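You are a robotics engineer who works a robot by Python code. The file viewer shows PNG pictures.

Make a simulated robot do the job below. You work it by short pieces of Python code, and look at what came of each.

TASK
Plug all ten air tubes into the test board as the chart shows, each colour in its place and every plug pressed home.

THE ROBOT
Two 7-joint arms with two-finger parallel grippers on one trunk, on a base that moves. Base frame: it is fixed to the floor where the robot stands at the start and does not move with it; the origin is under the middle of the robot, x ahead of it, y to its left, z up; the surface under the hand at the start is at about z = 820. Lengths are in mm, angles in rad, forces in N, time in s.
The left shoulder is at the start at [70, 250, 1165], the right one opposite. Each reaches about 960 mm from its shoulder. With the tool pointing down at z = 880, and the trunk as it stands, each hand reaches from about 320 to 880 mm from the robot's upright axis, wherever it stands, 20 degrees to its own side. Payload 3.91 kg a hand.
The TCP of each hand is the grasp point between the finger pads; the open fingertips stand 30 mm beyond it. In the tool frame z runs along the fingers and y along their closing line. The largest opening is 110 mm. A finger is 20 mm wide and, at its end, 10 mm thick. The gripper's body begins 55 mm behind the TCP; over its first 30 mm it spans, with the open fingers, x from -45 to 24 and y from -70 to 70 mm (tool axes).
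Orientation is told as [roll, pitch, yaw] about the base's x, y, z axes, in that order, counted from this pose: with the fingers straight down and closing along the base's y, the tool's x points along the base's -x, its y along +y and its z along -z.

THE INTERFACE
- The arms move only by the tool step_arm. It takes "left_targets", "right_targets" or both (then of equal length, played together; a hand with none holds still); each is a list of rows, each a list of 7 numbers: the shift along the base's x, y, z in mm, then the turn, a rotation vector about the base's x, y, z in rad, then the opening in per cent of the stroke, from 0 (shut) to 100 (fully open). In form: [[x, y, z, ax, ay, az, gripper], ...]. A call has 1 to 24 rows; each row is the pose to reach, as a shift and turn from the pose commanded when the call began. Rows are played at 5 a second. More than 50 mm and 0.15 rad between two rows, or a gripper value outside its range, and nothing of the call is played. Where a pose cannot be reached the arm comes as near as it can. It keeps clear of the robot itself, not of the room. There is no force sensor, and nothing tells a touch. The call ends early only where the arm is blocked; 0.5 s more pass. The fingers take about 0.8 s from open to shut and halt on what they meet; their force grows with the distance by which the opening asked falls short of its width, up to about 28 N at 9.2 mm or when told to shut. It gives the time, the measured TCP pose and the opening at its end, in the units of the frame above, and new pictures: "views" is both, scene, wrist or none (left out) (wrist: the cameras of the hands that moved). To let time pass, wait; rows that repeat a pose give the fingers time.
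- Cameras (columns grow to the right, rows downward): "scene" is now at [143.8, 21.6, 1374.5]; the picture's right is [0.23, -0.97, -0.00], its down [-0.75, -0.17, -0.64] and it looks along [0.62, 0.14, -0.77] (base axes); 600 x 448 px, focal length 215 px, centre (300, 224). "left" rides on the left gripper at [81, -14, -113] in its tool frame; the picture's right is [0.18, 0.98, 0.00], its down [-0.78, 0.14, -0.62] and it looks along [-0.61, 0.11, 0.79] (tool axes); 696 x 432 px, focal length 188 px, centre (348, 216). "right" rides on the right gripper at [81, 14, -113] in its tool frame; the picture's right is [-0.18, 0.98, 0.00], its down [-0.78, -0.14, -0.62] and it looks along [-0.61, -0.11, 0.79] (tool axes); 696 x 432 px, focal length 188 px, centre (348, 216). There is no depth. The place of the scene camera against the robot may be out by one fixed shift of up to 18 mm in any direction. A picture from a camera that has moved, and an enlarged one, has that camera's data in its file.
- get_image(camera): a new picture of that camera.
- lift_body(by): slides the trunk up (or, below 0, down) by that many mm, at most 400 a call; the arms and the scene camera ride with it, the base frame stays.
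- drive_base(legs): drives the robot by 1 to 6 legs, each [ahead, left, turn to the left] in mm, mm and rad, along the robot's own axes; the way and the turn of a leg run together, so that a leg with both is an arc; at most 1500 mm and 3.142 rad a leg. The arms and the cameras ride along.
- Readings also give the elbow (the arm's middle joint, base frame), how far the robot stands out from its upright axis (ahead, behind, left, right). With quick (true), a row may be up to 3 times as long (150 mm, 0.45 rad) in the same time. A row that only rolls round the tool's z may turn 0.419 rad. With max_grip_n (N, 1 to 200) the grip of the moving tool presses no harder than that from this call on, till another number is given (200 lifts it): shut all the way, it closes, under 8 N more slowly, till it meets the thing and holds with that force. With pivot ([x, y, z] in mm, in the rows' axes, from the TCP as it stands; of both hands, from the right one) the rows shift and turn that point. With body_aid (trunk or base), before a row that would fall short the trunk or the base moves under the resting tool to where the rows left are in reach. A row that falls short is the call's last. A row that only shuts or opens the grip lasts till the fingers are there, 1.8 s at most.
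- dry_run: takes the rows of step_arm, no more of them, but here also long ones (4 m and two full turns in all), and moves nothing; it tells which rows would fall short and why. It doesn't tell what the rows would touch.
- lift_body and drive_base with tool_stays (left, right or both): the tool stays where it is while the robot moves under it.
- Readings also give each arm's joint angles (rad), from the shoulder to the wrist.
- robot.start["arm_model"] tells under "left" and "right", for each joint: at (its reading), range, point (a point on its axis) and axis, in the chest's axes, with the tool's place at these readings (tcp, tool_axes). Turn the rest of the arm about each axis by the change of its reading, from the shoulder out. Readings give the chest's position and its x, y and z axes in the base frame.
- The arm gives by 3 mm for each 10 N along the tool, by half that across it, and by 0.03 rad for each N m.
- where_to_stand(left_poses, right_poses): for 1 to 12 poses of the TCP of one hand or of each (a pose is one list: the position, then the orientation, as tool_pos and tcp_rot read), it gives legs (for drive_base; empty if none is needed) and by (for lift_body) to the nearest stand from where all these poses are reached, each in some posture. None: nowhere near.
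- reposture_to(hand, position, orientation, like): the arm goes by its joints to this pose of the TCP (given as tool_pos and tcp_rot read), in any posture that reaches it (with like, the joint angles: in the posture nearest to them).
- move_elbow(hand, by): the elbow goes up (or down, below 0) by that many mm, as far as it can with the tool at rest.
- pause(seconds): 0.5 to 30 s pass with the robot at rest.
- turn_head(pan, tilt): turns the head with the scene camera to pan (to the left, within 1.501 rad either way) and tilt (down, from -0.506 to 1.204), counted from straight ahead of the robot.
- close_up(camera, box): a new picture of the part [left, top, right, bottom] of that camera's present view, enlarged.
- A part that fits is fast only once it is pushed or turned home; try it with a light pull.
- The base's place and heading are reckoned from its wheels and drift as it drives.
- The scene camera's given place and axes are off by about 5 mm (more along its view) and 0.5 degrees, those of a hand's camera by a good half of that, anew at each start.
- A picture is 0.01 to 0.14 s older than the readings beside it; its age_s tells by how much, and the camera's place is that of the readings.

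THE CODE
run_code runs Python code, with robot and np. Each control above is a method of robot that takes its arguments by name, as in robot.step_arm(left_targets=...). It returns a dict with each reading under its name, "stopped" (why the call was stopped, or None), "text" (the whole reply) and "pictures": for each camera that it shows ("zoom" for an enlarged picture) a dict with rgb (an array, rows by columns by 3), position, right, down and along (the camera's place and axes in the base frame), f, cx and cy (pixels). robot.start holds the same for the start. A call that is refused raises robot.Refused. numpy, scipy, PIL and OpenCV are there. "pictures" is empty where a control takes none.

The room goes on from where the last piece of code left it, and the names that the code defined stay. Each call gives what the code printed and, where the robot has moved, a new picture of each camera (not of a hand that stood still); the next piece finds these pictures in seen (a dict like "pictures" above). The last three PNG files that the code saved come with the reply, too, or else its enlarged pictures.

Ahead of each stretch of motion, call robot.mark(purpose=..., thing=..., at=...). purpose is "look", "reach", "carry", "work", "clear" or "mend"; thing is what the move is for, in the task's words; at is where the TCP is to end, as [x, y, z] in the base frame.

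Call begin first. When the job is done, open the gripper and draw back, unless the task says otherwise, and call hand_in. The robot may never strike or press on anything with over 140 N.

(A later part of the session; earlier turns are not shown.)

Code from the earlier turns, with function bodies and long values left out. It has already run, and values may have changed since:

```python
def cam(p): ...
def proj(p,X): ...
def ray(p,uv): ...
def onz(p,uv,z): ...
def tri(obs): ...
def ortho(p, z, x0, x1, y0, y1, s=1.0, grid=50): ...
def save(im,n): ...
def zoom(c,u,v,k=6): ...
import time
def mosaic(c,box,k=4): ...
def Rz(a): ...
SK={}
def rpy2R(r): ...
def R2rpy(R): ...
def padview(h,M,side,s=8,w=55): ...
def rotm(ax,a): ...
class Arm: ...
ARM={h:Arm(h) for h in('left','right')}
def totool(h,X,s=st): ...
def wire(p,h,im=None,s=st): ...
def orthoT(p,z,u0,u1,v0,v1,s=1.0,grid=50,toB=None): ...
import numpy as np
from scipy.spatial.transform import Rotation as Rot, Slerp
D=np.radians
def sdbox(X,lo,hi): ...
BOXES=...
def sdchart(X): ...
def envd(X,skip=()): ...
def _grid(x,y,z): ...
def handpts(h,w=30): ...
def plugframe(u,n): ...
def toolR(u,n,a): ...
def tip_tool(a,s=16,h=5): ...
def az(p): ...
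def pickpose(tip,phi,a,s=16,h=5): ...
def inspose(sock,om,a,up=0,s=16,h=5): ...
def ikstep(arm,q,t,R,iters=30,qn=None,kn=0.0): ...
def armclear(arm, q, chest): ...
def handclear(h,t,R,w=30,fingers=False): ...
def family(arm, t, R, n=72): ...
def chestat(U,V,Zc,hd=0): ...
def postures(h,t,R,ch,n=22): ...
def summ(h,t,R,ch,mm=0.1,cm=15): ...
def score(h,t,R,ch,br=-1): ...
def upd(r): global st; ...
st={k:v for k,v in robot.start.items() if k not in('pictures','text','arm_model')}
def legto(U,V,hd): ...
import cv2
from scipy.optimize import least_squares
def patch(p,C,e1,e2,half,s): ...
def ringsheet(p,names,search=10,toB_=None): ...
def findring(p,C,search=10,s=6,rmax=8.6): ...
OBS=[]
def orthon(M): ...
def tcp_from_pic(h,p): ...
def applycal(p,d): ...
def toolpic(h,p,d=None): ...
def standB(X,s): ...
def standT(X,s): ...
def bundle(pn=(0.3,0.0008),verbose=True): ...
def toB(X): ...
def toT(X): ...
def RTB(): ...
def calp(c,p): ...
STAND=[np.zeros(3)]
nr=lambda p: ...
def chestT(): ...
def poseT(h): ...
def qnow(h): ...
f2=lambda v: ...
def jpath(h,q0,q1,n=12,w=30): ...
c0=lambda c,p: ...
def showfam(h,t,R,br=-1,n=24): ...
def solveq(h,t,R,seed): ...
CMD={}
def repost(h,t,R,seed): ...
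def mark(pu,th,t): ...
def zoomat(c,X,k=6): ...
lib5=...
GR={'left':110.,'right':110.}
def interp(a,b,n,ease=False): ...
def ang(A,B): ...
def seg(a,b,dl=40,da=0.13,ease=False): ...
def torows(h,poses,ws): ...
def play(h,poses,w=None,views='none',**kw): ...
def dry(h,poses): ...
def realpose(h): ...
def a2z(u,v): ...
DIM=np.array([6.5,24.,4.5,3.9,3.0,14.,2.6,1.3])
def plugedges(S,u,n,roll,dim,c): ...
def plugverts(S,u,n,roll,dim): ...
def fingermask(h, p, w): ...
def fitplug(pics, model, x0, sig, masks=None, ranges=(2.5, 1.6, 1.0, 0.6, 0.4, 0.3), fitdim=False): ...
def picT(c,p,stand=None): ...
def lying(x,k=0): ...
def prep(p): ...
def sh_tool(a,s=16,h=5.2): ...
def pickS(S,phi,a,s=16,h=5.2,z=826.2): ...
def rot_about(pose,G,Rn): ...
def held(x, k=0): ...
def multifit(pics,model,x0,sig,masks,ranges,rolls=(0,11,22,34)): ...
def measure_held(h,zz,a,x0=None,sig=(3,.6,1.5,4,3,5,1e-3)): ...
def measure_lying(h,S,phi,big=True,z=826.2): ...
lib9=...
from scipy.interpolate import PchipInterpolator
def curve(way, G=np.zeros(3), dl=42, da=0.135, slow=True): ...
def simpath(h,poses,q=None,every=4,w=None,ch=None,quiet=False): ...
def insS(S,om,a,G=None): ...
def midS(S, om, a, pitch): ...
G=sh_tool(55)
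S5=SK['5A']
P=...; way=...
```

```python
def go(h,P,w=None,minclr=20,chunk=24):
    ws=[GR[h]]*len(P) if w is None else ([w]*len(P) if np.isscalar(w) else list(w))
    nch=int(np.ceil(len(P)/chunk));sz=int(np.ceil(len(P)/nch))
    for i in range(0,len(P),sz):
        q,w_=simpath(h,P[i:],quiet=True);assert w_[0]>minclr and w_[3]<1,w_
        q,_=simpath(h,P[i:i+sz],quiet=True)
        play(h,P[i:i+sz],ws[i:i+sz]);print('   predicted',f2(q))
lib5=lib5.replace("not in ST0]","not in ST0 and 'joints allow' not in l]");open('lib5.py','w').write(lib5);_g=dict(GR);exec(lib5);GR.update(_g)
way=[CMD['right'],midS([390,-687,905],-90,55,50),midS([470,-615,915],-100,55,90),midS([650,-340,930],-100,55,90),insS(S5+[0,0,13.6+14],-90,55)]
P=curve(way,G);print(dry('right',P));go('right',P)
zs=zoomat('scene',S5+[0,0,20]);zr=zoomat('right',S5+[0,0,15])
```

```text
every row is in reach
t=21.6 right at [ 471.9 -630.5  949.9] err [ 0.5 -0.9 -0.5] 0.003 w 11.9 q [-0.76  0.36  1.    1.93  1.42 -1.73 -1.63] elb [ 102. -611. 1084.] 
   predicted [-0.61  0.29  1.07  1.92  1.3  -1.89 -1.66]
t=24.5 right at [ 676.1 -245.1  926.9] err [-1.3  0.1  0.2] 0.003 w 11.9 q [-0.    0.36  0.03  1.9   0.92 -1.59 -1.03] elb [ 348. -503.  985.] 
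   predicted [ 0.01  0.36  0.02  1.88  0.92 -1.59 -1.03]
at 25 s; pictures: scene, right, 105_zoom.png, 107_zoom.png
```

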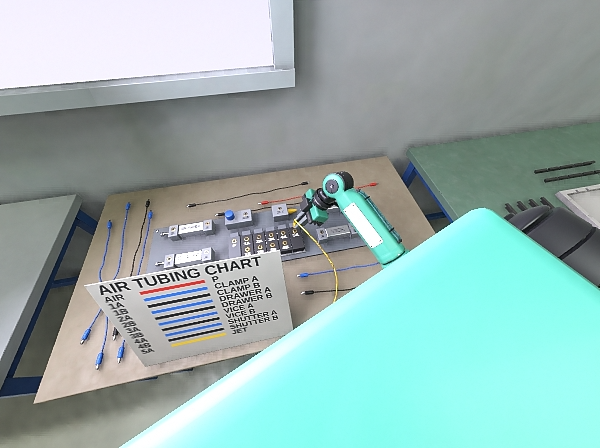

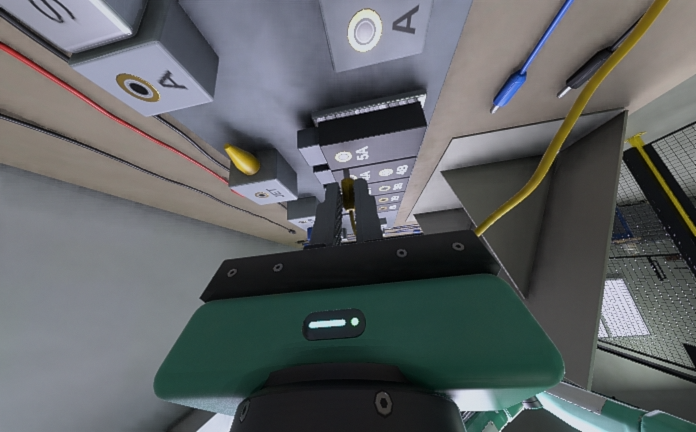

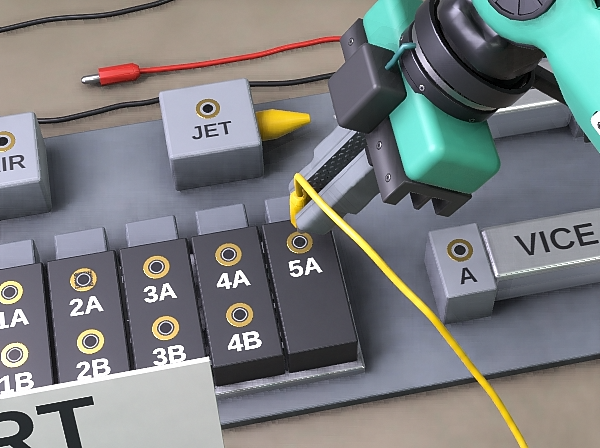

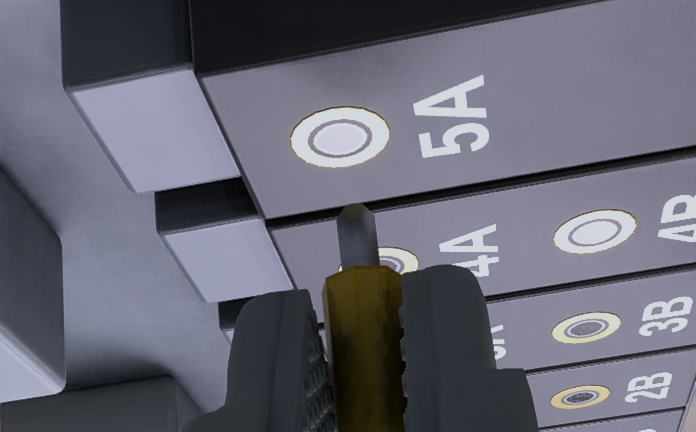

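```python
lib10=r'''
USED=set()
def rescale(p,z,uv): return (np.asarray(uv)-[z['cx'],z['cy']])*p['f']/z['f']+[p['cx'],p['cy']]
def locate(c,first=None,names=None,maxd=420,qmin=.72,search=5,keep=True,show=False):
    p=robot.get_image(camera=c)['pictures'][c];pc=calp(c,p);H,W=p['rgb'].shape[:2];zs_=[first] if first is not None else [];o={};ims=[];info={}
    m=fingermask(c,p,st[c+'_gripper_width']) if c!='scene' else None
    for n in names or list(SK):
        if n in USED: continue
        X=toB(SK[n]);d=(X-pc['position']);uv=proj(pc,X)
        if d@pc['along']<30 or not(6<uv[0]<W-6 and 6<uv[1]<H-6): continue
        if c!='scene' and (np.linalg.norm(d)>maxd or -d[2]/np.linalg.norm(d)<.25 or m[int(uv[1]),int(uv[0])] or (uv[1]>235 and 150<uv[0]<570)): continue
        zz=None
        for z_ in zs_:
            u4=proj(calp(c,z_),X+_grid([-13,13],[-13,13],[0]))
            if (u4>0).all() and (u4[:,0]<W).all() and (u4[:,1]<H).all(): zz=z_;break
        if zz is None:
            u4=proj(pc,X+_grid([-15,15],[-15,15],[0]));k=min(6,max(1.01,min(W/np.ptp(u4[:,0]),H/np.ptp(u4[:,1]))));zz=zoom(c,uv[0],uv[1],k);zs_.append(zz)
        C,u2,q,im=findring(calp(c,zz),X,search);im=cv2.resize(im,(72,72),interpolation=cv2.INTER_AREA);cv2.putText(im,f'{n} {q:.2f}',(0,9),0,.33,(0,255,0));ims.append(im)
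        if q>qmin:o[n]=rescale(p,zz,u2)*1
    def pose(d): return picT(c,applycal(p,d*[1,1,1,1e-3,1e-3,1e-3]))
    sig=np.array([1.,1,1,2.5,2.5,2.5]);d=np.zeros(6)
    for it in range(3):
        if not o: break
        X=np.array([SK[n] for n in o]);U=np.array(list(o.values()))
        def res(d):
            q=pose(d);dep=(X-q['position'])@q['along'];return np.r_[((proj(q,X)-U)*(dep/q['f'])[:,None]/(.06+dep[:,None]*1e-4)).ravel(),d/sig]
        r=least_squares(res,d,loss='soft_l1',f_scale=2.5);d=r.x;e=np.linalg.norm(r.fun[:-6].reshape(-1,2),axis=1)
        if e.max()>6: print('drop',list(o)[e.argmax()],e.max().round(1));o.pop(list(o)[e.argmax()])
        else: break
    print(c,'sockets',list(o),'corr',f2(d),'res',e.round(1) if o else '')
    if keep and len(o)>=2: OBS.append((c,nr(p),dict(st),len(STAND)-1,o))
    if show and ims: save(np.hstack(ims),f'rings_{c}.png')
    return (lambda z_: picT(c,applycal(z_,d*[1,1,1,1e-3,1e-3,1e-3])))
def tool_of(h,pT):
    q=toolpic(h,pT);R=cam(pT)[1].T@cam(q)[1];return pT['position']-R@q['position'],R
'''
open('lib10.py','w').write(lib10);exec(lib10)
fr=locate('right',zr,show=True);fs=locate('scene',zs,show=True)
N=bundle(pn=(0.7,0.002));print(f2(N*[1,1,1,1e3,1e3,1e3]))
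```

```text
right sockets ['5A', '1B', '2B', '3B', '4B', 'AIR', 'JET', 'SA'] corr [-0.65  0.26 -1.86  3.92  1.86  3.18] res [1.  1.2 0.5 0.3 0.5 0.7 0.6 0.7]
scene sockets ['P', '1A', '2A', '3A', '4A', '5A', '1B', '2B', '3B', '4B', 'CA', 'CB', 'DA', 'DB', 'AIR', 'JET', 'VA'] corr [ 0.05 -0.39 -0.44  0.26  0.61  0.04] res [0.3 0.4 0.2 0.1 0.1 0.2 0.3 0.3 0.2 0.3 0.1 0.5 0.1 0.2 0.3 0.7 0.5]
left [-3.29 -1.37  4.18  2.6  -1.12  3.75]
right [ 0.71 -1.07 -0.67 -1.55 -2.52  0.3 ]
scene [-4.28 -5.38 13.5   1.34  2.53  2.85]
shift [ 2.2  2.8 -7.1] pad [ 0.8  -0.29] stands [[ -0.    -0.     0.  ]
 [  0.69   0.48 -13.08]] cost 47.5 z [864.62 864.62 864.61 864.62 864.62 864.62 864.64 864.61 864.62 864.62 866.51 866.43 866.35 866.22 869.5  869.51 866.49 866.44 866.58 866.59]
rms mm [0.02 0.03 0.03 0.02 0.02 0.04 0.03 0.02]
fing [ 0.8 -0.4  0.2  1.3  0.6 -1.2 -0.7 -1.7 -1.6  1.5  4.2 -2.7 -0.2 -1.1  1.6  1.6 -0.8 -0.9 -1.1 -0.4 -1.5  1.2  0.7 -1.7 -1.  -0.8  1.8  1.9 -2.  -0.4  5.4]
[[-0.24  0.01 -0.26  0.55 -0.35  1.06]
 [ 0.08  0.23 -0.08 -1.27  0.44 -0.72]
 [-0.21  0.1   0.12 -0.43 -0.63  0.08]
 [ 0.46  0.3   0.23  0.12  1.53  0.24]
 [ 0.03 -0.49  0.71  0.08  0.39  0.25]
 [ 0.03 -0.04  0.16  0.27  0.29 -0.05]
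 [ 0.21  0.23 -0.61  1.88  1.47  2.  ]
 [ 0.1  -0.14 -0.18  0.22  0.45  0.11]]
at 25 s; pictures: rings_right.png, rings_scene.png
```

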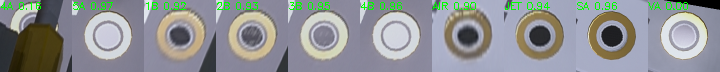

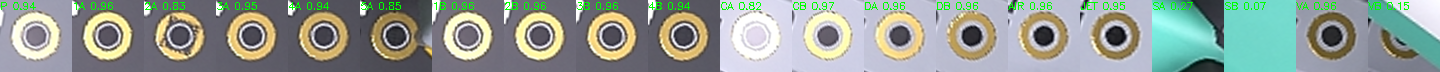

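```python
lib11=r'''
def intool(pT,tp):
    t,R=tp;q=dict(pT);q['position']=(pT['position']-t)@R
    for k in('right','down','along'):q[k]=pT[k]@R
    return q
def nearmask(q,w):
    m=np.zeros(q['rgb'].shape[:2],np.uint8);c=q['position']
    for sg in(-1,1):
        if sg*c[1]<w/2: continue
        for ys,zs in(([w/2+.3,w/2+11],[30,-8]),([w/2+.3,w/2+15],[-8,-50])):
            uv=proj(q,_grid([-10.5,10.5],sg*np.array(ys),zs));cv2.fillConvexPoly(m,cv2.convexHull(uv.astype(np.int32)),1)
    return m
HELD={}
def aim(h,sock,a,others=('scene',),x0=None,fresh=True,sig=(3,.5,1.5,3,2,5,1e-3)):
    S=SK[sock];t0,R0_=poseT(h);Sg=t0+R0_@sh_tool(a)
    zr=zoomat(h,(Sg+S)/2 if np.linalg.norm(Sg-S)<45 else Sg);fr=locate(h,zr);tp=tool_of(h,fr(zr));w=st[h+'_gripper_width']
    pics=[toolpic(h,zr)];ms=[fingermask(h,zr,w)]
    for c in others:
        z_=zoomat(c,Sg);f_=locate(c,z_,maxd=700);q=intool(f_(z_),tp);pics.append(q);ms.append(nearmask(q,w))
    x0=HELD.get(h,[0,0,0,a,0,0,a]) if x0 is None else x0
    x,rms,im,q=multifit(pics,held,x0,sig,ms,(1.8,1.2,.8,.5,.3,.3));Sx,u,n,_=held(x)
    tip=tp[0]+tp[1]@(Sx+u*DIM[5]);uu=tp[1]@u
    print('held',f2(x),f2(rms),round(q,2));print('tip-socket',f2(tip-S),'lean deg',f2(np.degrees(uu[:2])),'true-cmd',f2(tp[0]-CMD[h][0]),f2(Rot.from_matrix(tp[1]@CMD[h][1].T).as_rotvec()*1e3))
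    return x,tp,im,zr
'''
open('lib11.py','w').write(lib11);exec(lib11)
x,tp,im,zr=aim('right','5A',55);save(im,'fit.png')
```

```text
right sockets ['5A', '1B', '2B', '3B', '4B', 'AIR', 'JET', 'SA'] corr [ 0.2   0.22 -0.61  1.95  1.55  1.84] res [0.2 0.4 0.4 0.1 0.1 0.1 0.2 0. ]
scene sockets ['P', '1A', '2A', '3A', '4A', '5A', '1B', '2B', '3B', '4B', 'CA', 'CB', 'DA', 'DB', 'AIR', 'JET', 'VA'] corr [-0.05 -0.12 -0.13  0.2   0.59  0.14] res [0.3 0.3 0.2 0.1 0.1 0.2 0.1 0.1 0.1 0.1 0.1 0.4 0.1 0.2 0.  0.3 0.4]
held [-0.02  0.1   0.5  53.81  0.55 17.03 55.  ] [0.05 0.15] 1.14
tip-socket [-1.19 -1.81 13.14] lean deg [-0.66 -1.  ] true-cmd [-1.51 -1.02 -0.57] [ 3.28  1.84 -3.13]
at 25 s; pictures: fit.png
```

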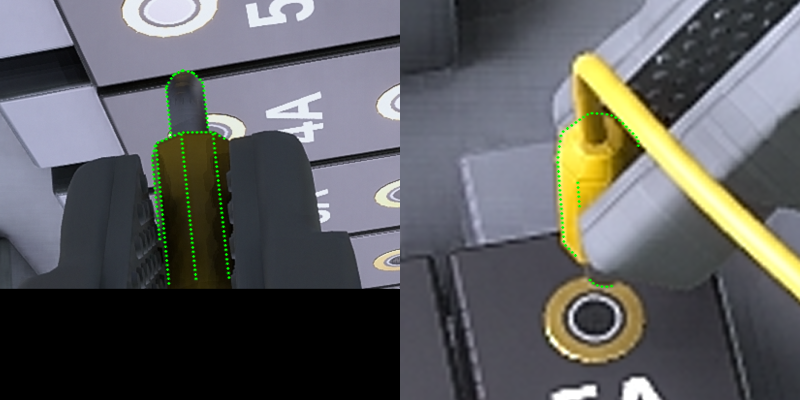

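```python
def align(h,sock,x,tp,up,lean=True):
    Sx,u,n,_=held(x);uu=tp[1]@u;Rc=np.eye(3)
    if lean:
        ax=np.cross(uu,[0,0,-1]);Rc=Rot.from_rotvec(ax*0.7).as_matrix()
    tipt=Sx+u*DIM[5];Rn=Rc@tp[1];tn=SK[sock]+[0,0,up]-Rn@tipt
    return CMD[h][0]+(tn-tp[0]),Rc@CMD[h][1]
HELD['right']=x
g=align('right','5A',x,tp,1.5)
play('right',interp(CMD['right'],g,2,True))
x,tp,im,zr=aim('right','5A',55);save(im,'fit.png');save(zr['rgb'],'g.png')
```

```text
t=25.7 right at [ 676.3 -244.5  914.5] err [-1.9 -0.6 -0.3] 0.005 w 11.9 q [-0.01  0.35  0.03  1.88  0.92 -1.56 -1.06] elb [ 345. -503.  984.] 
right sockets ['1B', '2B', '3B', '4B', 'JET', 'SA', 'VA'] corr [ 0.75 -0.66 -0.42 -1.4   1.44  0.86] res [0.8 0.4 0.5 1.  0.4 0.5 0.8]
scene sockets ['P', '1A', '2A', '3A', '4A', '1B', '2B', '3B', '4B', 'CA', 'CB', 'DA', 'DB', 'AIR', 'JET', 'VA'] corr [ 0.03 -0.21 -0.08  0.2   0.53  0.14] res [0.3 0.2 0.2 0.2 0.1 0.1 0.1 0.  0.2 0.1 0.3 0.1 0.1 0.2 0.2 0.3]
held [ 0.04  0.1   0.21 54.09  0.29 16.26 55.  ] [0.06 0.19] 1.0
tip-socket [ 0.6  -0.24  1.2 ] lean deg [ 0.19 -0.38] true-cmd [-1.08 -1.31 -0.69] [-2.91 -0.22 -3.05]
at 26 s; pictures: scene, right, fit.png, g.png
```

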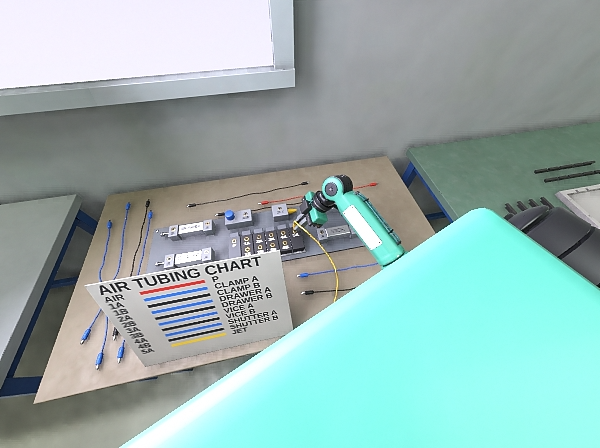

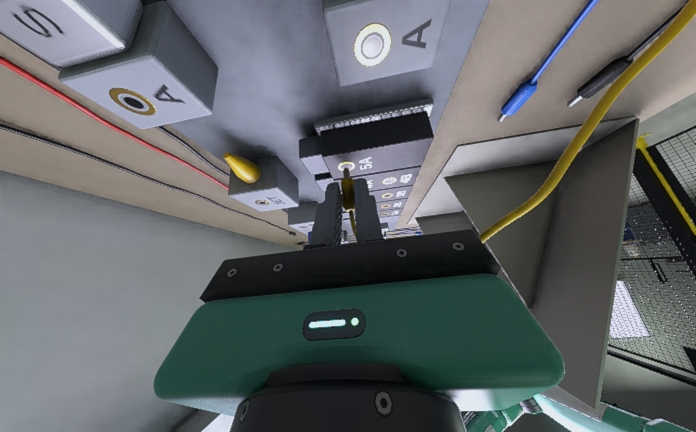

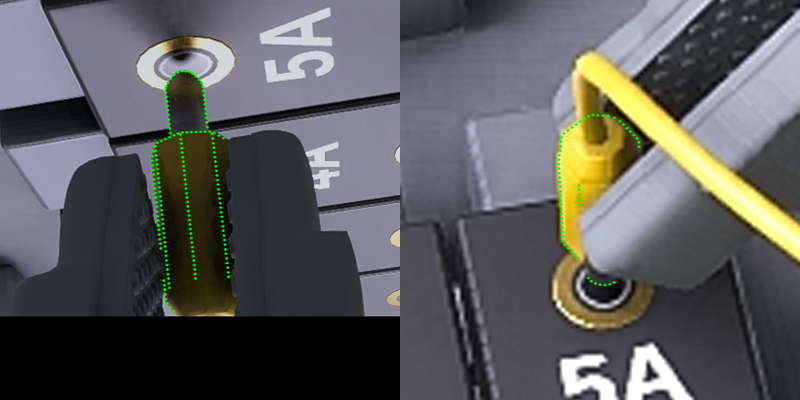

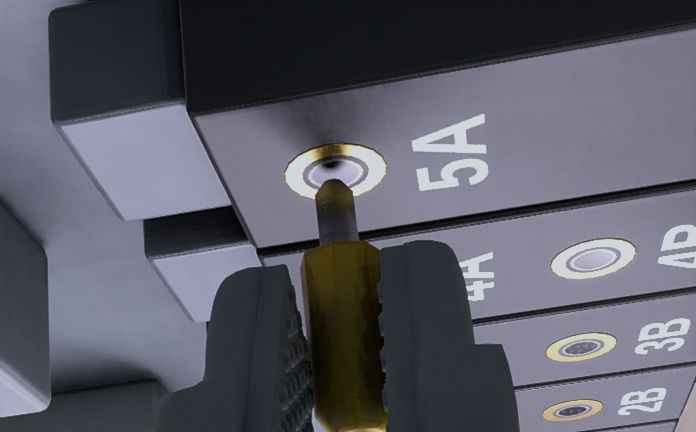

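```python
mark('work','yellow tube',insS(S5,-90,55)[0])
HELD['right']=x
g=align('right','5A',x,tp,-13.6-1.0,False)
play('right',interp(CMD['right'],g,4))
USED.add('5A')
x,tp,im,zr=aim('right','5A',55);save(im,'fit.png');save(zr['rgb'],'g.png')
```

```text
t=27.0 right at [ 676.9 -244.2  902.9] err [-0.7 -0.5  3.9] 0.007 w 11.9 q [-0.02  0.34  0.03  1.85  0.92 -1.54 -1.09] elb [ 338. -498.  982.] 
right sockets ['2B', '3B', '4B', 'JET', 'SA', 'VA'] corr [ 0.86 -0.69  0.33 -0.94  0.56  1.2 ] res [0.1 0.3 0.3 0.4 0.5 0.6]
scene sockets ['P', '1A', '2A', '3A', '4A', '1B', '2B', '3B', '4B', 'CA', 'CB', 'DA', 'DB', 'AIR', 'JET', 'VA'] corr [ 0.02 -0.09 -0.15  0.3   0.63  0.22] res [0.3 0.3 0.2 0.1 0.1 0.1 0.1 0.1 0.2 0.5 0.4 0.1 0.2 0.1 0.2 0.4]
held [ 0.08  0.08 -0.07 55.03  0.46 16.49 55.  ] [0.08 0.16] 0.95
tip-socket [ 0.09  0.64 -9.78] lean deg [-0.01  1.2 ] true-cmd [-0.87 -1.71  3.93] [8.2  0.25 0.34]
at 27 s; pictures: scene, right, fit.png, g.png
```

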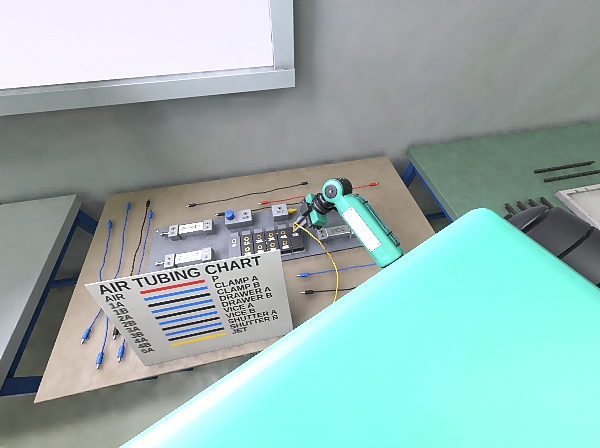

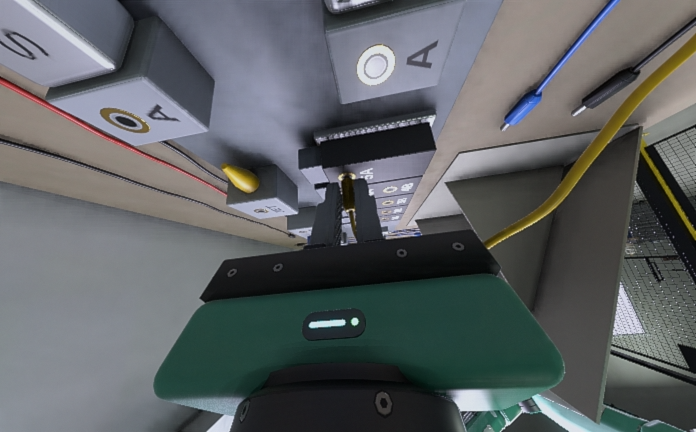

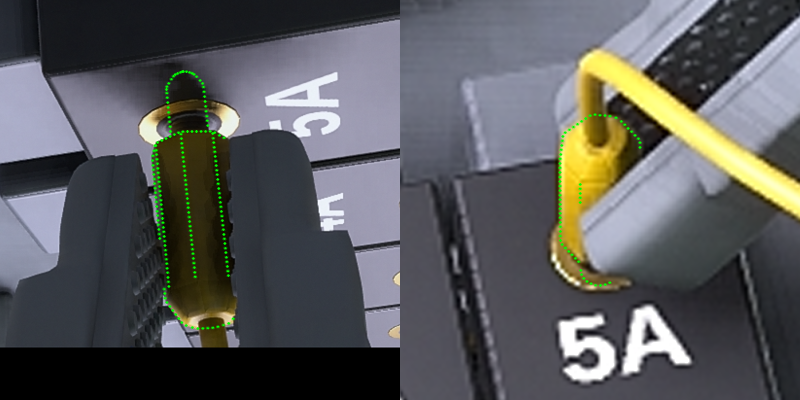

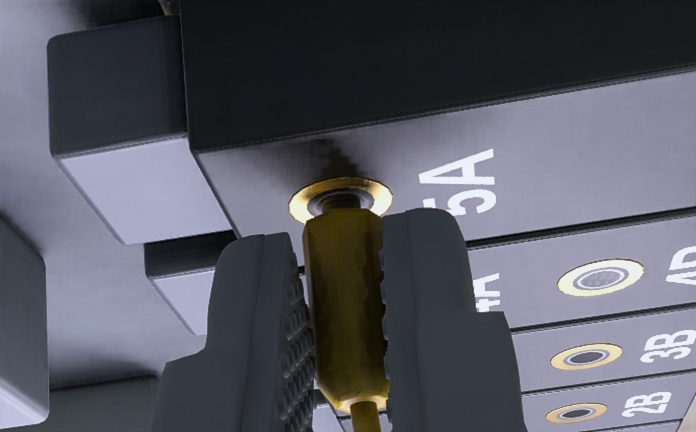

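```python
t,R=CMD['right']
play('right',interp(CMD['right'],(t+[0,0,-4],R),2))
x,tp,im,zr=aim('right','5A',55);save(im,'fit.png');save(zr['rgb'],'g.png')
```

```text
t=27.8 right at [ 677.8 -246.1  899.7] err [ 0.2 -2.4  4.7] 0.004 w 11.9 q [-0.02  0.34  0.03  1.84  0.92 -1.53 -1.1 ] elb [ 339. -497.  980.] 
right sockets ['2B', '3B', '4B', 'JET', 'SA', 'VA'] corr [ 0.7  -1.45 -0.3  -1.58  1.2   0.5 ] res [0.1 0.3 0.3 0.3 0.5 0.7]
scene sockets ['P', '1A', '2A', '3A', '4A', '1B', '2B', '3B', '4B', 'CA', 'CB', 'DA', 'DB', 'AIR', 'JET', 'VA'] corr [-0.   -0.18 -0.08  0.21  0.66  0.1 ] res [0.4 0.3 0.2 0.2 0.2 0.2 0.  0.1 0.2 0.3 0.4 0.1 0.2 0.  0.2 0.3]
held [ 1.69  0.54 -0.46 55.02  0.95  8.5  55.  ] [0.13 0.18] 0.79
tip-socket [ -0.45   1.08 -15.24] lean deg [-0.61  1.13] true-cmd [-0.73 -1.64  4.1 ] [7.12 2.25 1.14]
at 28 s; pictures: scene, right, fit.png, g.png
```

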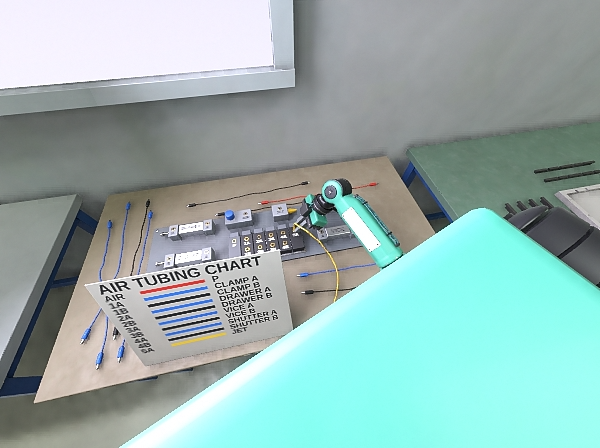

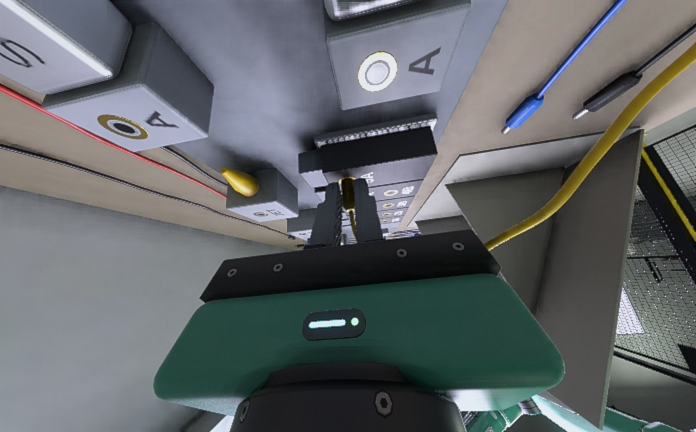

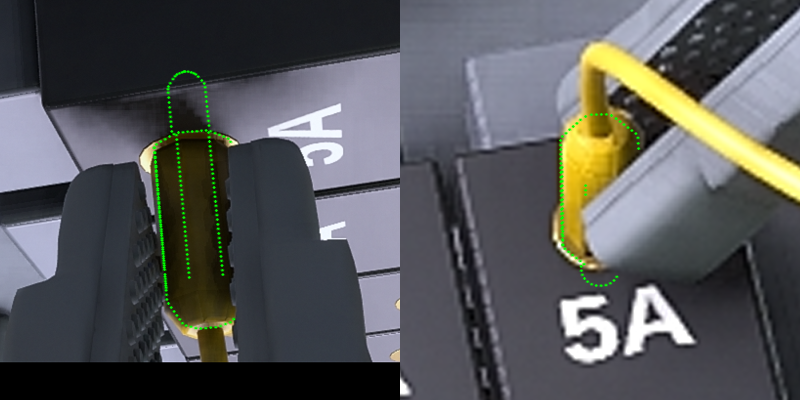

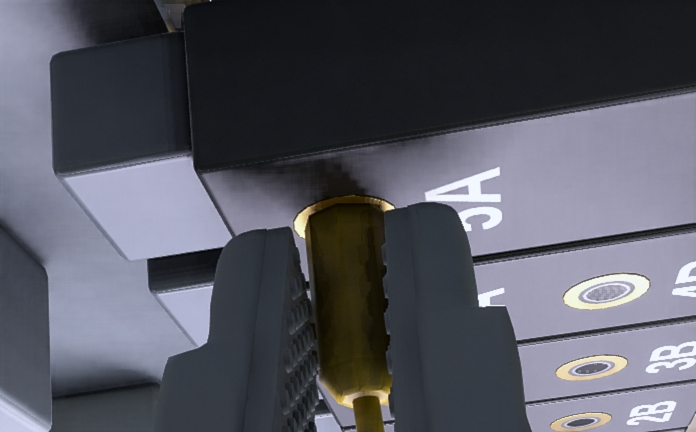

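```python
def depth(h,sock):
    zr=zoomat(h,SK[sock]+[0,0,8]);fr=locate(h,zr,keep=False);tp=tool_of(h,fr(zr));Sx,u,n,_=held(HELD[h])
    print('  shoulder-socket (by hand pose)',f2(tp[0]+tp[1]@Sx-SK[sock]),'true-cmd',f2(tp[0]-CMD[h][0]));uv=proj(toolpic(h,zr),Sx+u*-8).astype(int)
    return cv2.resize((255*(zr['rgb']/255.)**.6).astype(np.uint8)[max(uv[1]-120,0):uv[1]+160,uv[0]-110:uv[0]+110],None,fx=1.5,fy=1.5,interpolation=cv2.INTER_CUBIC),tp
i0,_=depth('right','5A')
t,R=CMD['right']
play('right',[(t+[0,0,-1.5],R)]);i1,_=depth('right','5A')
play('right',interp(CMD['right'],(t+[0,0,5+1.5],R),2));i2,_=depth('right','5A')
save(np.hstack([i0,i1,i2]),'g.png')
```

```text
right sockets ['2B', '3B', '4B', 'JET', 'SA', 'VA'] corr [ 0.7  -1.45 -0.3  -1.6   1.2   0.5 ] res [0.1 0.3 0.3 0.3 0.5 0.7]
  shoulder-socket (by hand pose) [ 0.14  0.11 -0.  ] true-cmd [-0.73 -1.64  4.1 ]
t=28.2 right at [ 677.8 -246.1  899.7] err [ 0.2 -2.4  6.2] 0.007 w 11.9 q [-0.02  0.34  0.03  1.84  0.92 -1.53 -1.1 ] elb [ 339. -497.  980.] 
right sockets ['2B', '3B', '4B', 'JET', 'SA', 'VA'] corr [ 0.72 -1.77 -0.21 -0.98  0.97  0.7 ] res [0.3 0.2 0.3 0.4 0.5 0.7]
  shoulder-socket (by hand pose) [ 0.15  0.12 -0.4 ] true-cmd [-0.74 -1.63  5.2 ]
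t=28.9 right at [ 677.8 -245.6  899.9] err [ 0.2 -1.9 -1.6] 0.007 w 11.9 q [-0.02  0.34  0.02  1.85  0.9  -1.54 -1.09] elb [ 338. -496.  981.] 
right sockets ['2B', '3B', '4B', 'JET', 'SA', 'VA'] corr [ 1.36 -0.82 -0.35 -3.67  2.5   1.17] res [0.  0.3 0.4 0.4 0.6 0.8]
  shoulder-socket (by hand pose) [ 0.17  0.19 -0.42] true-cmd [-0.65 -1.27 -2.64]
at 29 s; pictures: scene, g.png
```

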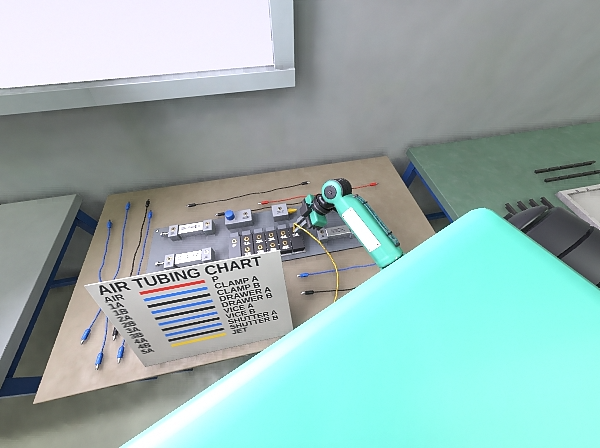

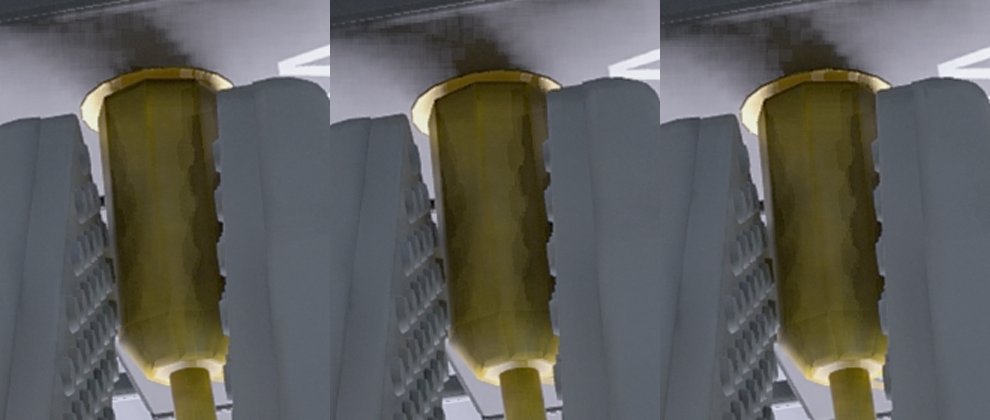

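```python
DIM[5]=13.8
def rolled(R,a): return R@Rz(D(a))
def release(h,w=24,back=(0,0,0)):
    t,R=CMD[h];t=t+back;play(h,[(t,R),(t,R)],[0,w])
t,R=CMD['right'];t=t+[0,0,-2]
tp_,Rp_=pickS([368,-215],88,55)
for sgn in(1,-1):
    Rm=Rot.from_matrix([rolled(R,90*sgn),rolled(Rp_,-90*sgn)]).mean().as_matrix()
    way=[(t,R),(t+[0,-40,35],R),(np.array([520,-320,1000.]),Rm),(tp_+[0,-10,70],Rp_)]
    P=curve(way);print(sgn,len(P));q,w_=simpath('right',P,every=6,w=24)
    if w_[3]<1 and w_[2]>.1: Pg=P
```

```text
1 27
5 [ 648. -306.  971.] [-0.08  0.32  0.26  2.02  1.04 -1.77 -0.58] elb [ 318. -505.  981.] 91 table (117.7, 'body:vice') 
11 [ 550. -319.  998.] [-0.26  0.1   0.48  2.29  1.07 -1.92  0.13] elb [ 218. -452.  971.] 107 table (137.7, 'body:vice') 
17 [ 468. -312.  990.] [-0.4  -0.16  0.6   2.4   1.04 -2.01  0.72] elb [ 132. -377.  988.] 154 table (142.8, 'body:chart') 
23 [ 392. -277.  941.] [-0.63 -0.4   0.56  2.37  0.97 -1.86  1.19] elb [  40. -311. 1048.] 171 table (105.2, 'body:table') 
26 [ 367. -260.  916.] [-0.75 -0.4   0.46  2.32  0.99 -1.71  1.38] elb [   7. -321. 1075.] 147 table (91.1, 'body:table') 
worst arm 87 table hand 77 cam:vice margin 0.00 step 0.13
-1 27
5 [ 649. -305.  971.] [-0.15  0.5   0.15  2.05  1.12 -1.54 -1.52] elb [ 320. -572. 1011.] 121 table (116.9, 'body:vice') 
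11 [ 550. -319.  998.] [-0.47  0.57  0.26  2.3   1.26 -1.38 -2.28] elb [ 230. -630. 1052.] 176 table (140.0, 'body:chart') 
17 [ 468. -312.  990.] [-0.88  0.98  0.12  2.42  1.3  -0.7  -2.99] elb [ 249. -747. 1205.] 233 chart (143.6, 'body:chart') 
23 [ 392. -277.  941.] [-0.57  1.24 -0.65  2.38  0.43 -0.18 -3.  ] elb [ 351. -752. 1232.] 176 table (105.4, 'body:table') 
26 [ 367. -260.  916.] [-0.43  1.18 -0.88  2.32  0.12 -0.17 -3.  ] elb [ 353. -740. 1203.] 147 table (91.1, 'body:table') 
worst arm 94 table hand 77 cam:vice margin 0.00 step 0.51
at 29 s; pictures: none, as the robot has not moved
```

```python
lib12=r'''
def envmin(X):
    B=np.array(list(BOXES.values()),float);c=(B[:,0]+B[:,1])/2;h=(B[:,1]-B[:,0])/2
    q=np.abs(X[...,None,:]-c)-h;d=(np.linalg.norm(np.maximum(q,0),axis=-1)+np.minimum(q.max(-1),0)).min(-1);return np.minimum(d,sdchart(X))
def fastsim(h,poses,q,ch):
    a=ARM[h];Q=[];PP=[];q=np.array(q,float);err=0
    for t,R in poses:
        t=(t-ch[0])@ch[1];R=ch[1].T@R
        for it in range(6):
            tt,RR,P,A=a.fk(q);E=R@RR.T;e=np.r_[(t-tt)/300,.5*(E[2,1]-E[1,2]),.5*(E[0,2]-E[2,0]),.5*(E[1,0]-E[0,1])];ne=np.linalg.norm(e)
            if ne<3e-3:break
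            v=tt-P;J=np.vstack([(A[:,1]*v[:,2]-A[:,2]*v[:,1])/300,(A[:,2]*v[:,0]-A[:,0]*v[:,2])/300,(A[:,0]*v[:,1]-A[:,1]*v[:,0])/300,A.T])
            q=q+np.clip(J.T@np.linalg.solve(J@J.T+3e-4*np.eye(6),e),-.4,.4)
        err=max(err,ne);Q.append(q);PP.append(P)
    return np.array(Q),np.array(PP),err
def armpts(PP,ch):
    P=PP@ch[1].T+ch[0];s=np.linspace(0,1,9)[None,:,None]
    return np.concatenate([P[:,1:2]+(P[:,3:4]-P[:,1:2])*s,P[:,3:4]+(P[:,5:6]-P[:,3:4])*s],1),np.r_[np.full(9,70),np.linspace(70,58,9)]
def otherpts(h,ch):
    o='left' if h=='right' else 'right';t,R,P,A=ARM[o].fk(qnow(o));X,r=armpts(P[None],ch);t=ch[1]@t+ch[0];R=ch[1]@R
    return np.vstack([X[0],t+np.array([[0,0,10],[0,35,-80],[0,-35,-80],[0,0,-140],[85,0,-120]])@R.T]),np.r_[r,40,45,45,50,30]
def pathcost(h,P,q0,ch,free,qgoal=None,extra=None,det=False,oth=None):
    a=ARM[h];Q,PP,err=fastsim(h,P,q0,ch);mg=np.minimum(Q-a.lim[:,0],a.lim[:,1]-Q)
    X,r=armpts(PP,ch);ac=(envmin(X)-r).min(1)
    H=np.vstack(handpts(h,28));Hs=np.array([t+H@R.T for t,R in P]);hc=envmin(Hs).min(1)
    T=np.array([t for t,R in P]);need=np.minimum(45,.55*np.minimum(np.linalg.norm(T-free[0],axis=1),np.linalg.norm(T-free[1],axis=1)))
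    Xc=(X[:,6:]-ch[0])@ch[1];sc=(np.hypot(Xc[...,0],Xc[...,1])-r[6:]-165).min(1)
    oc=np.full(len(P),999.)
    if oth is not None:
        oc=np.minimum((np.linalg.norm(X[:,:,None]-oth[0],axis=-1)-oth[1]-r[:,None]).min((1,2)),(np.linalg.norm(Hs[:,::3,None]-oth[0],axis=-1)-oth[1]).min((1,2)))
    dq=np.abs(np.diff(np.vstack([q0,Q]),axis=0));pos=lambda v:np.clip(v,0,None)
    c=.08*len(P)+.12*np.linalg.norm(dq,axis=1).sum()+40*(pos(.27-mg)**2).sum()/3+4*pos(.2-mg.min())+(pos(55-ac)**2).sum()/900+(pos(need-hc)**2).sum()/150+(pos(30-sc)**2).sum()/900+(pos(50-oc)**2).sum()/600+20*(pos(dq-.27)**2).sum()+200*pos(err-.004)+3*(pos(.3-np.abs(Q[:,5]))**2).sum()+10*(pos(.5-Q[:,3])**2).sum()
    if qgoal is not None: c+=.6*np.linalg.norm(Q[-1]-qgoal)
    if extra: c+=extra(P,Q)
    if det: print(f'rows {len(P)} cost {c:.2f} margin {mg.min():.2f}(j{mg.min(0).argmin()+1}) arm {ac.min():.0f} hand {(hc-need).min():.0f} self {sc.min():.0f} other {oc.min():.0f} step {dq.max():.2f} min|q6| {np.abs(Q[:,5]).min():.2f} err {err:.3f} qend',f2(Q[-1]),'elbow',X[-1,8].round(0))
    return c
def optway(h,head,mids,tail,G=np.zeros(3),q0=None,ch=None,qgoal=None,extra=None,iters=250,sp=35,sr=.25,stick=0.,seed=0):
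    rng=np.random.default_rng(seed);ch=ch or chestT();q0=qnow(h) if q0 is None else q0;free=(head[0][0],tail[-1][0]);oth=otherpts(h,ch)
    def mk(x):
        out=[]
        for (t,R),v in zip(mids,x):
            Rn=Rot.from_rotvec(v[3:]*sr).as_matrix()@R;out.append((t+R@G+v[:3]*sp-Rn@G,Rn))
        return head+out+tail
    f=lambda x:pathcost(h,curve(mk(x),G),q0,ch,free,qgoal,extra,oth=oth)+stick*(x[:,:3]**2).sum()
    x=np.zeros((len(mids),6));c=f(x);s=1.
    for i in range(iters if len(mids) else 0):
        y=x+rng.normal(size=x.shape)*s*(rng.random(x.shape)<.5);cy=f(y)
        if cy<c: x,c=y,cy;s=min(s*1.25,1.5)
        else: s=max(s*.975,.2)
    P=curve(mk(x),G);pathcost(h,P,q0,ch,free,qgoal,extra,True,oth);print('  vias',[(t+R@G).round(0) for t,R in mk(x)[len(head):len(head)+len(mids)]])
    return P
'''
open('lib12.py','w').write(lib12);exec(lib12)
t0=time.time()
Rm=Rot.from_matrix([rolled(R,60),rolled(Rp_,-120)]).mean().as_matrix()
Pg=optway('right',[(t,R),(t+[0,-40,35],R)],[(np.array([520,-360,980.]),Rm),(np.array([420,-320,950.]),rolled(Rp_,-50))],[(tp_+[0,-5,55],Rp_)],qgoal=np.array([-0.86,0.36,-0.08,2.2,1.24,-0.95,1.64]),iters=400);print(time.time()-t0)
simpath('right',Pg,every=5,w=24);
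```

```text
rows 30 cost 3.28 margin 0.23(j4) arm 94 hand 4 self 62 other 360 step 0.17 min|q6| 1.20 err 0.003 qend [-0.89  0.09  0.13  2.28  1.14 -1.2   1.62] elbow [  16. -515. 1093.]
  vias [array([ 427., -416.,  960.]), array([ 570., -349.,  996.])]
31.830271005630493
4 [ 607. -350.  948.] [-0.27  0.33  0.4   1.98  1.32 -1.66 -1.  ] elb [ 253. -536.  992.] 112 table (84.3, 'body:vice') 
9 [ 433. -414.  958.] [-0.69  0.06  0.73  2.04  1.78 -1.74 -0.92] elb [  67. -496. 1043.] 127 table (91.2, 'body:table') 
14 [ 488. -396.  980.] [-0.6   0.17  0.64  1.99  1.89 -1.66 -0.2 ] elb [ 114. -524. 1026.] 129 table (99.3, 'body:table') 
19 [ 570. -350.  996.] [-0.42  0.29  0.47  1.91  1.93 -1.52  0.56] elb [ 195. -541. 1004.] 114 vice (72.9, 'body:vice') 
24 [ 502. -301.  963.] [-0.63  0.26  0.34  2.16  1.58 -1.27  1.22] elb [ 120. -552. 1036.] 150 table (96.0, 'body:table') 
29 [ 367. -255.  901.] [-0.89  0.09  0.13  2.28  1.14 -1.2   1.62] elb [  16. -515. 1093.] 132 table (76.1, 'body:table') 
worst arm 94 table hand 72 body:vice margin 0.23 step 0.17
at 29 s; pictures: none, as the robot has not moved
```

```python
lib12=lib12.replace("c=.08*len(P)+","c=.012*np.linalg.norm(np.diff(T,axis=0),axis=1).sum()+.08*len(P)+")+r'''
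def elbowq(h,q,by,ch=None):
    ch=ch or chestT();a=ARM[h];q=np.array(q,float);t,R,P,A=a.fk(q);z0=(ch[1]@P[3])[2]
    for i in range(200):
        tt,RR,P,A=a.fk(q);z=(ch[1]@P[3])[2]
        if abs(z-z0-by)<3:break
        J=np.vstack([np.cross(A,tt-P).T/300,A.T]);n=np.linalg.svd(J)[2][-1];dz=(ch[1]@np.cross(A[:3],P[3]-P[:3]).T@n[:3])[2]
        q2,e=ikstep(a,q+n*np.sign(dz*(z0+by-z))*.03,t,R,5)
        if e>1e-3 or np.minimum(q2-a.lim[:,0],a.lim[:,1]-q2).min()<.03:break
        q=q2
    return q
'''
open('lib12.py','w').write(lib12);exec(lib12)
Pw=curve([(t,R),(t+[0,-45,45],R)]);qw,_=simpath('right',Pw,quiet=True)
for by in(80,140):
    q0=elbowq('right',qw,by);print(f2(q0))
    Rm=Rot.from_matrix([rolled(R,90),rolled(Rp_,-90)]).mean().as_matrix()
    Pg=optway('right',[Pw[-1]],[(np.array([520,-310,965.]),Rm)],[(tp_+[0,-5,55],Rp_)],q0=q0,iters=80)
```

```text
[-0.02  0.77 -0.18  1.93  1.23 -1.27 -0.89]
rows 26 cost 6.15 margin 0.23(j4) arm 129 hand -0 self 85 other 360 step 0.12 min|q6| 1.08 err 0.003 qend [-0.9   0.17  0.09  2.28  1.16 -1.11  1.66] elbow [  28. -546. 1099.]
  vias [array([ 502., -274.,  927.])]
[ 0.08  0.98 -0.42  1.93  1.34 -1.05 -0.82]
rows 26 cost 6.10 margin 0.23(j4) arm 125 hand 1 self 111 other 360 step 0.15 min|q6| 0.51 err 0.003 qend [-0.86  0.71 -0.24  2.28  1.17 -0.58  1.96] elbow [ 163. -694. 1143.]
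  vias [array([ 532., -274.,  928.])]
at 29 s; pictures: none, as the robot has not moved
```

```python
mark('clear','yellow tube',Pw[-1][0])
play('right',[(t,R),(t,R)]+Pw,[0,24]+[24]*len(Pw))
mark('reach','yellow tube',tp_)
r=upd(robot.move_elbow(hand='right',by=110));print(f2(qnow('right')),poseT('right')[0]-CMD['right'][0])
Pg=curve([CMD['right'],(np.array([520,-315,980.]),Rm),(tp_+[0,-10,70],Rp_)]);pathcost('right',Pg,qnow('right'),chestT(),(Pg[0][0],Pg[-1][0]),det=True)
print(dry('right',Pg));go('right',Pg,28)
```

```text
t=31.3 right at [ 677.8 -289.2  944.2] err [ 0.2 -0.4 -0.3] 0.003 w 23.9 q [-0.04  0.41  0.13  1.94  1.01 -1.63 -1.07] elb [ 342. -526.  994.] 
[ 0.01  0.9  -0.29  1.94  1.31 -1.14 -0.85] [ 0.8 -2.5  0.5]
rows 26 cost 9.20 margin 0.14(j4) arm 147 hand 28 self 104 other 999 step 0.13 min|q6| 1.00 err 0.002 qend [-0.93  0.31  0.04  2.32  1.18 -1.    1.75] elbow [  50. -595. 1114.]
every row is in reach
t=35.8 right at [ 517.4 -317.   981.1] err [-0.8 -2.   1.1] 0.005 w 27.9 q [-0.65  0.81  0.15  2.32  1.34 -1.03  0.64] elb [ 237. -702. 1129.] 
   predicted [-0.64  0.81  0.14  2.32  1.33 -1.04  0.65]
t=38.9 right at [ 366.3 -259.9  916.5] err [-0.5 -0.   0.1] 0.003 w 27.9 q [-0.93  0.32  0.04  2.32  1.2  -0.99  1.74] elb [  52. -596. 1115.] 
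   predicted [-0.92  0.31  0.04  2.32  1.18 -1.    1.76]
at 39 s; pictures: scene, right
```

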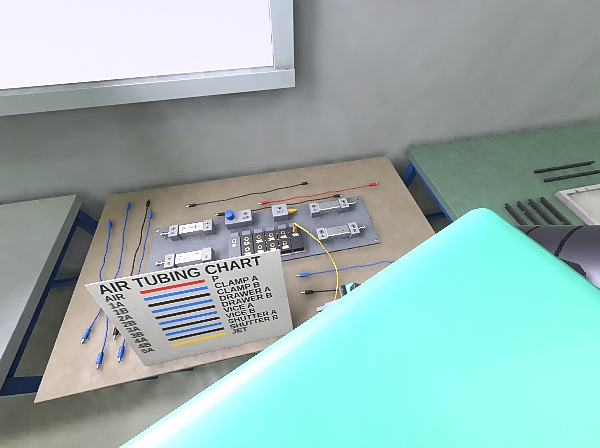

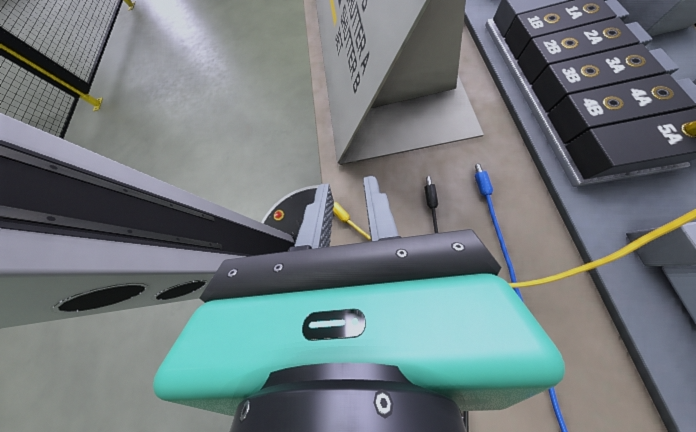

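```python
def guess(c,uv_sh,uv_rear,p=None,z=826.2):
    p=picT(c,p or seen[c]);A=onz(p,uv_sh,z);B=onz(p,uv_rear,z);return A,np.degrees(np.arctan2(*(A-B)[[1,0]]))
S,phi=guess('right',(334,205),(350,223));print(S,phi)
x,im,(tc,Rc_),zz=measure_lying('right',S,phi);save(np.hstack([im,zz['rgb'][:400]]),'fit.png')
z_=zoom('scene',315,265,4)
```

```text
[ 341.5 -219.3  826.2] 122.27703964986468
plug [ 340.63 -220.22  826.2   123.61   -0.01   18.78] [0.06] 0.76 free z 829.0 tcp(cam) [ 367.6 -261.2  915.1]
at 39 s; pictures: fit.png
```

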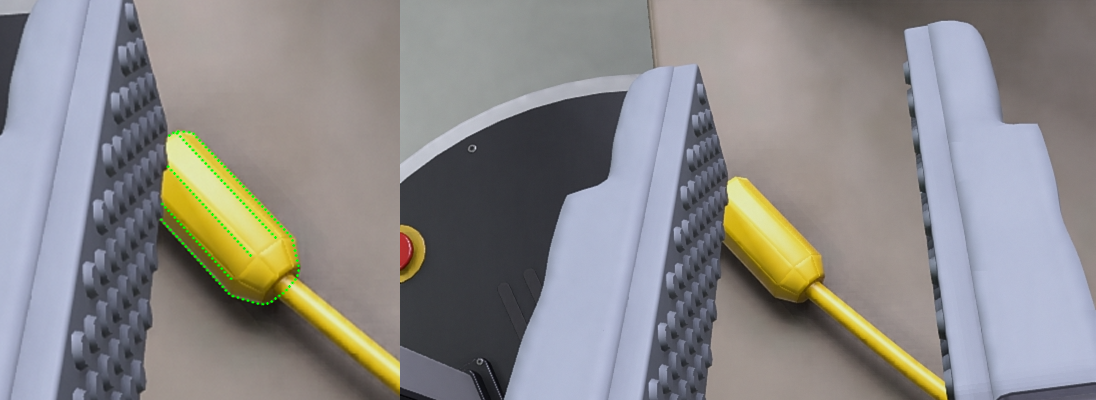

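```python
def approach(h,x,a=55,up=18,s=16,dphi=0):
    t,R=pickS(x,x[3]+dphi,a,s)
    if dphi: t=t+(x[:3]-az(x[3])*s)-(x[:3]-az(x[3]+dphi)*s)
    return t+[0,0,up],R
P=curve([CMD['right'],approach('right',x)],sh_tool(55));pathcost('right',P,qnow('right'),chestT(),(P[0][0],P[-1][0]),det=True);print(handclear('right',*approach('right',x,up=0)));print(dry('right',P))
go('right',P,26)
x,im,(tc,Rc_),zz=measure_lying('right',x,x[3]);save(np.hstack([im,zz['rgb'][:400]]),'fit.png')
```

```text
rows 7 cost 1.28 margin 0.22(j4) arm 95 hand 19 self 112 other 999 step 0.07 min|q6| 1.02 err 0.002 qend [-0.59  0.53 -0.2   2.09  1.3  -1.31  1.52] elbow [ 184. -626. 1060.]
(21.1, 'body:table')
every row is in reach
t=40.7 right at [ 359.1 -250.4  865. ] err [-0.8 -1.2  0.6] 0.005 w 25.8 q [-0.59  0.54 -0.2   2.1   1.31 -1.3   1.52] elb [ 184. -628. 1062.] 
   predicted [-0.59  0.53 -0.2   2.09  1.3  -1.31  1.52]
plug [ 341.15 -219.25  826.2   124.26   -0.11   18.67] [0.07] 0.69 free z 826.8 tcp(cam) [ 361.8 -249.8  863.9]
at 41 s; pictures: scene, right, fit.png
```

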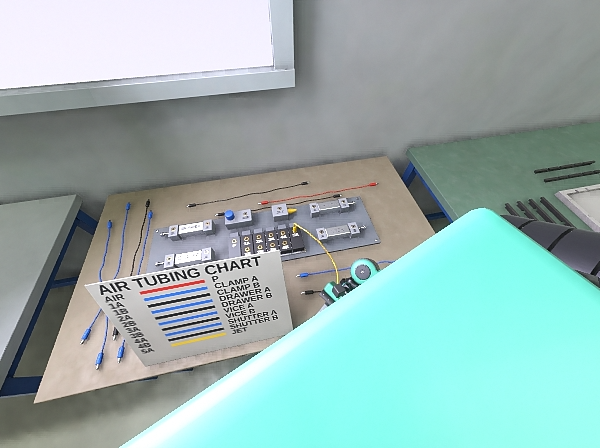

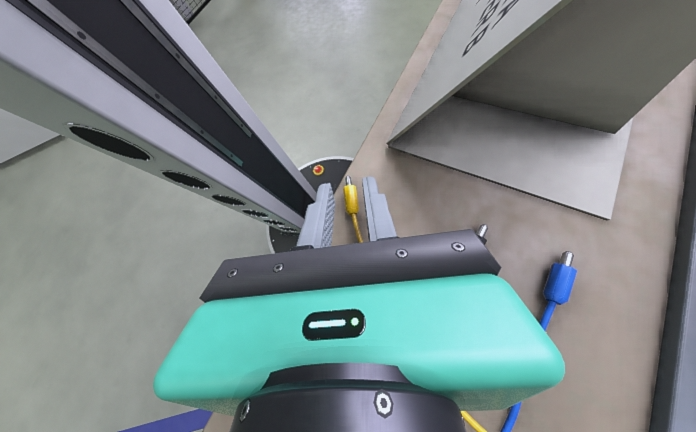

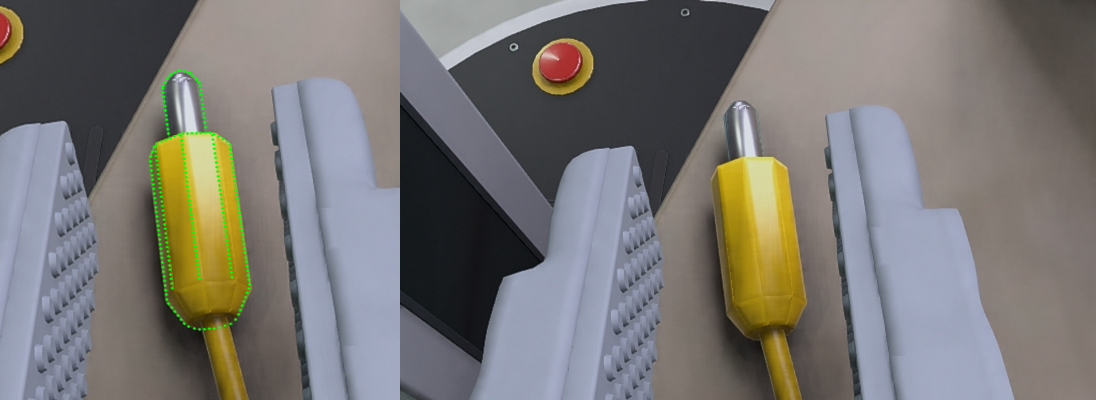

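```python
def grasp(h,x,tc,a=55,s=16,dz=0.6,lift=35,dphi=0,back=0):
    t,R=approach(h,x,a,0,s,dphi);goal=CMD[h][0]+(t-tc);goal[2]=t[2]+dz
    P=seg(CMD[h],(goal,R),16,ease=True);play(h,P+[P[-1]],[GR[h]]*len(P)+[0])
    zg=zoom(h,348,195);HELD.pop(h,None);xh,im=measure_held(h,zg,a,[s-16,0,0,a,0,0,a],(3,.6,.5,1,3,5,1e-3));HELD[h]=xh;return im
im=grasp('right',x,tc);save(im,'fit.png')
SJ=SK['JET'];t,R=CMD['right']
hov=insS(SJ+[0,0,14+8],-90,55)
Pg=optway('right',[(t,R),(t+[5,-5,45],R)],[midS([480,-300,950],180,55,40),midS([700,-285,960],-110,55,85)],[(hov[0]+[0,-15,25],hov[1]),hov],G=G,iters=120,sp=12,stick=.1)
simpath('right',Pg,every=6);print(dry('right',Pg))
```

```text
t=41.9 right at [ 358.5 -248.6  848.3] err [-0.4 -1.1  1.3] 0.001 w 11.7 q [-0.58  0.52 -0.22  2.05  1.29 -1.31  1.48] elb [ 182. -619. 1056.] 
held [-0.21  0.    0.24 56.    0.63 23.55 55.  ] [0.09] 0.56
rows 26 cost 9.14 margin 0.24(j4) arm 98 hand 10 self 145 other 360 step 0.14 min|q6| 1.28 err 0.003 qend [ 0.39  0.62 -0.45  1.54  1.19 -1.28 -0.93] elbow [ 492. -540. 1062.]
  vias [array([ 486., -289.,  933.]), array([ 688., -279.,  956.])]
5 [ 413. -282.  937.] [-0.52  0.72 -0.12  2.27  1.33 -1.39  1.21] elb [ 244. -669. 1087.] 173 chart (94.0, 'body:chart') 
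11 [ 515. -309.  967.] [-0.33  0.87 -0.09  2.22  1.37 -1.39  0.54] elb [ 324. -687. 1109.] 199 chart (109.6, 'body:vice') 
17 [ 626. -298.  990.] [ 0.11  0.9  -0.31  2.04  1.33 -1.55 -0.15] elb [ 430. -652. 1109.] 218 vice (143.9, 'body:vice') 
23 [ 782. -230.  960.] [ 0.4   0.68 -0.42  1.61  1.22 -1.36 -0.87] elb [ 497. -561. 1077.] 164 vice (131.3, 'cam:shutter') 
25 [ 785. -205.  926.] [ 0.39  0.62 -0.45  1.54  1.19 -1.28 -0.93] elb [ 492. -540. 1062.] 141 vice (92.6, 'cam:shutter') 
worst arm 98 table hand 42 body:table margin 0.24 step 0.14
every row is in reach
at 42 s; pictures: scene, right, fit.png
```

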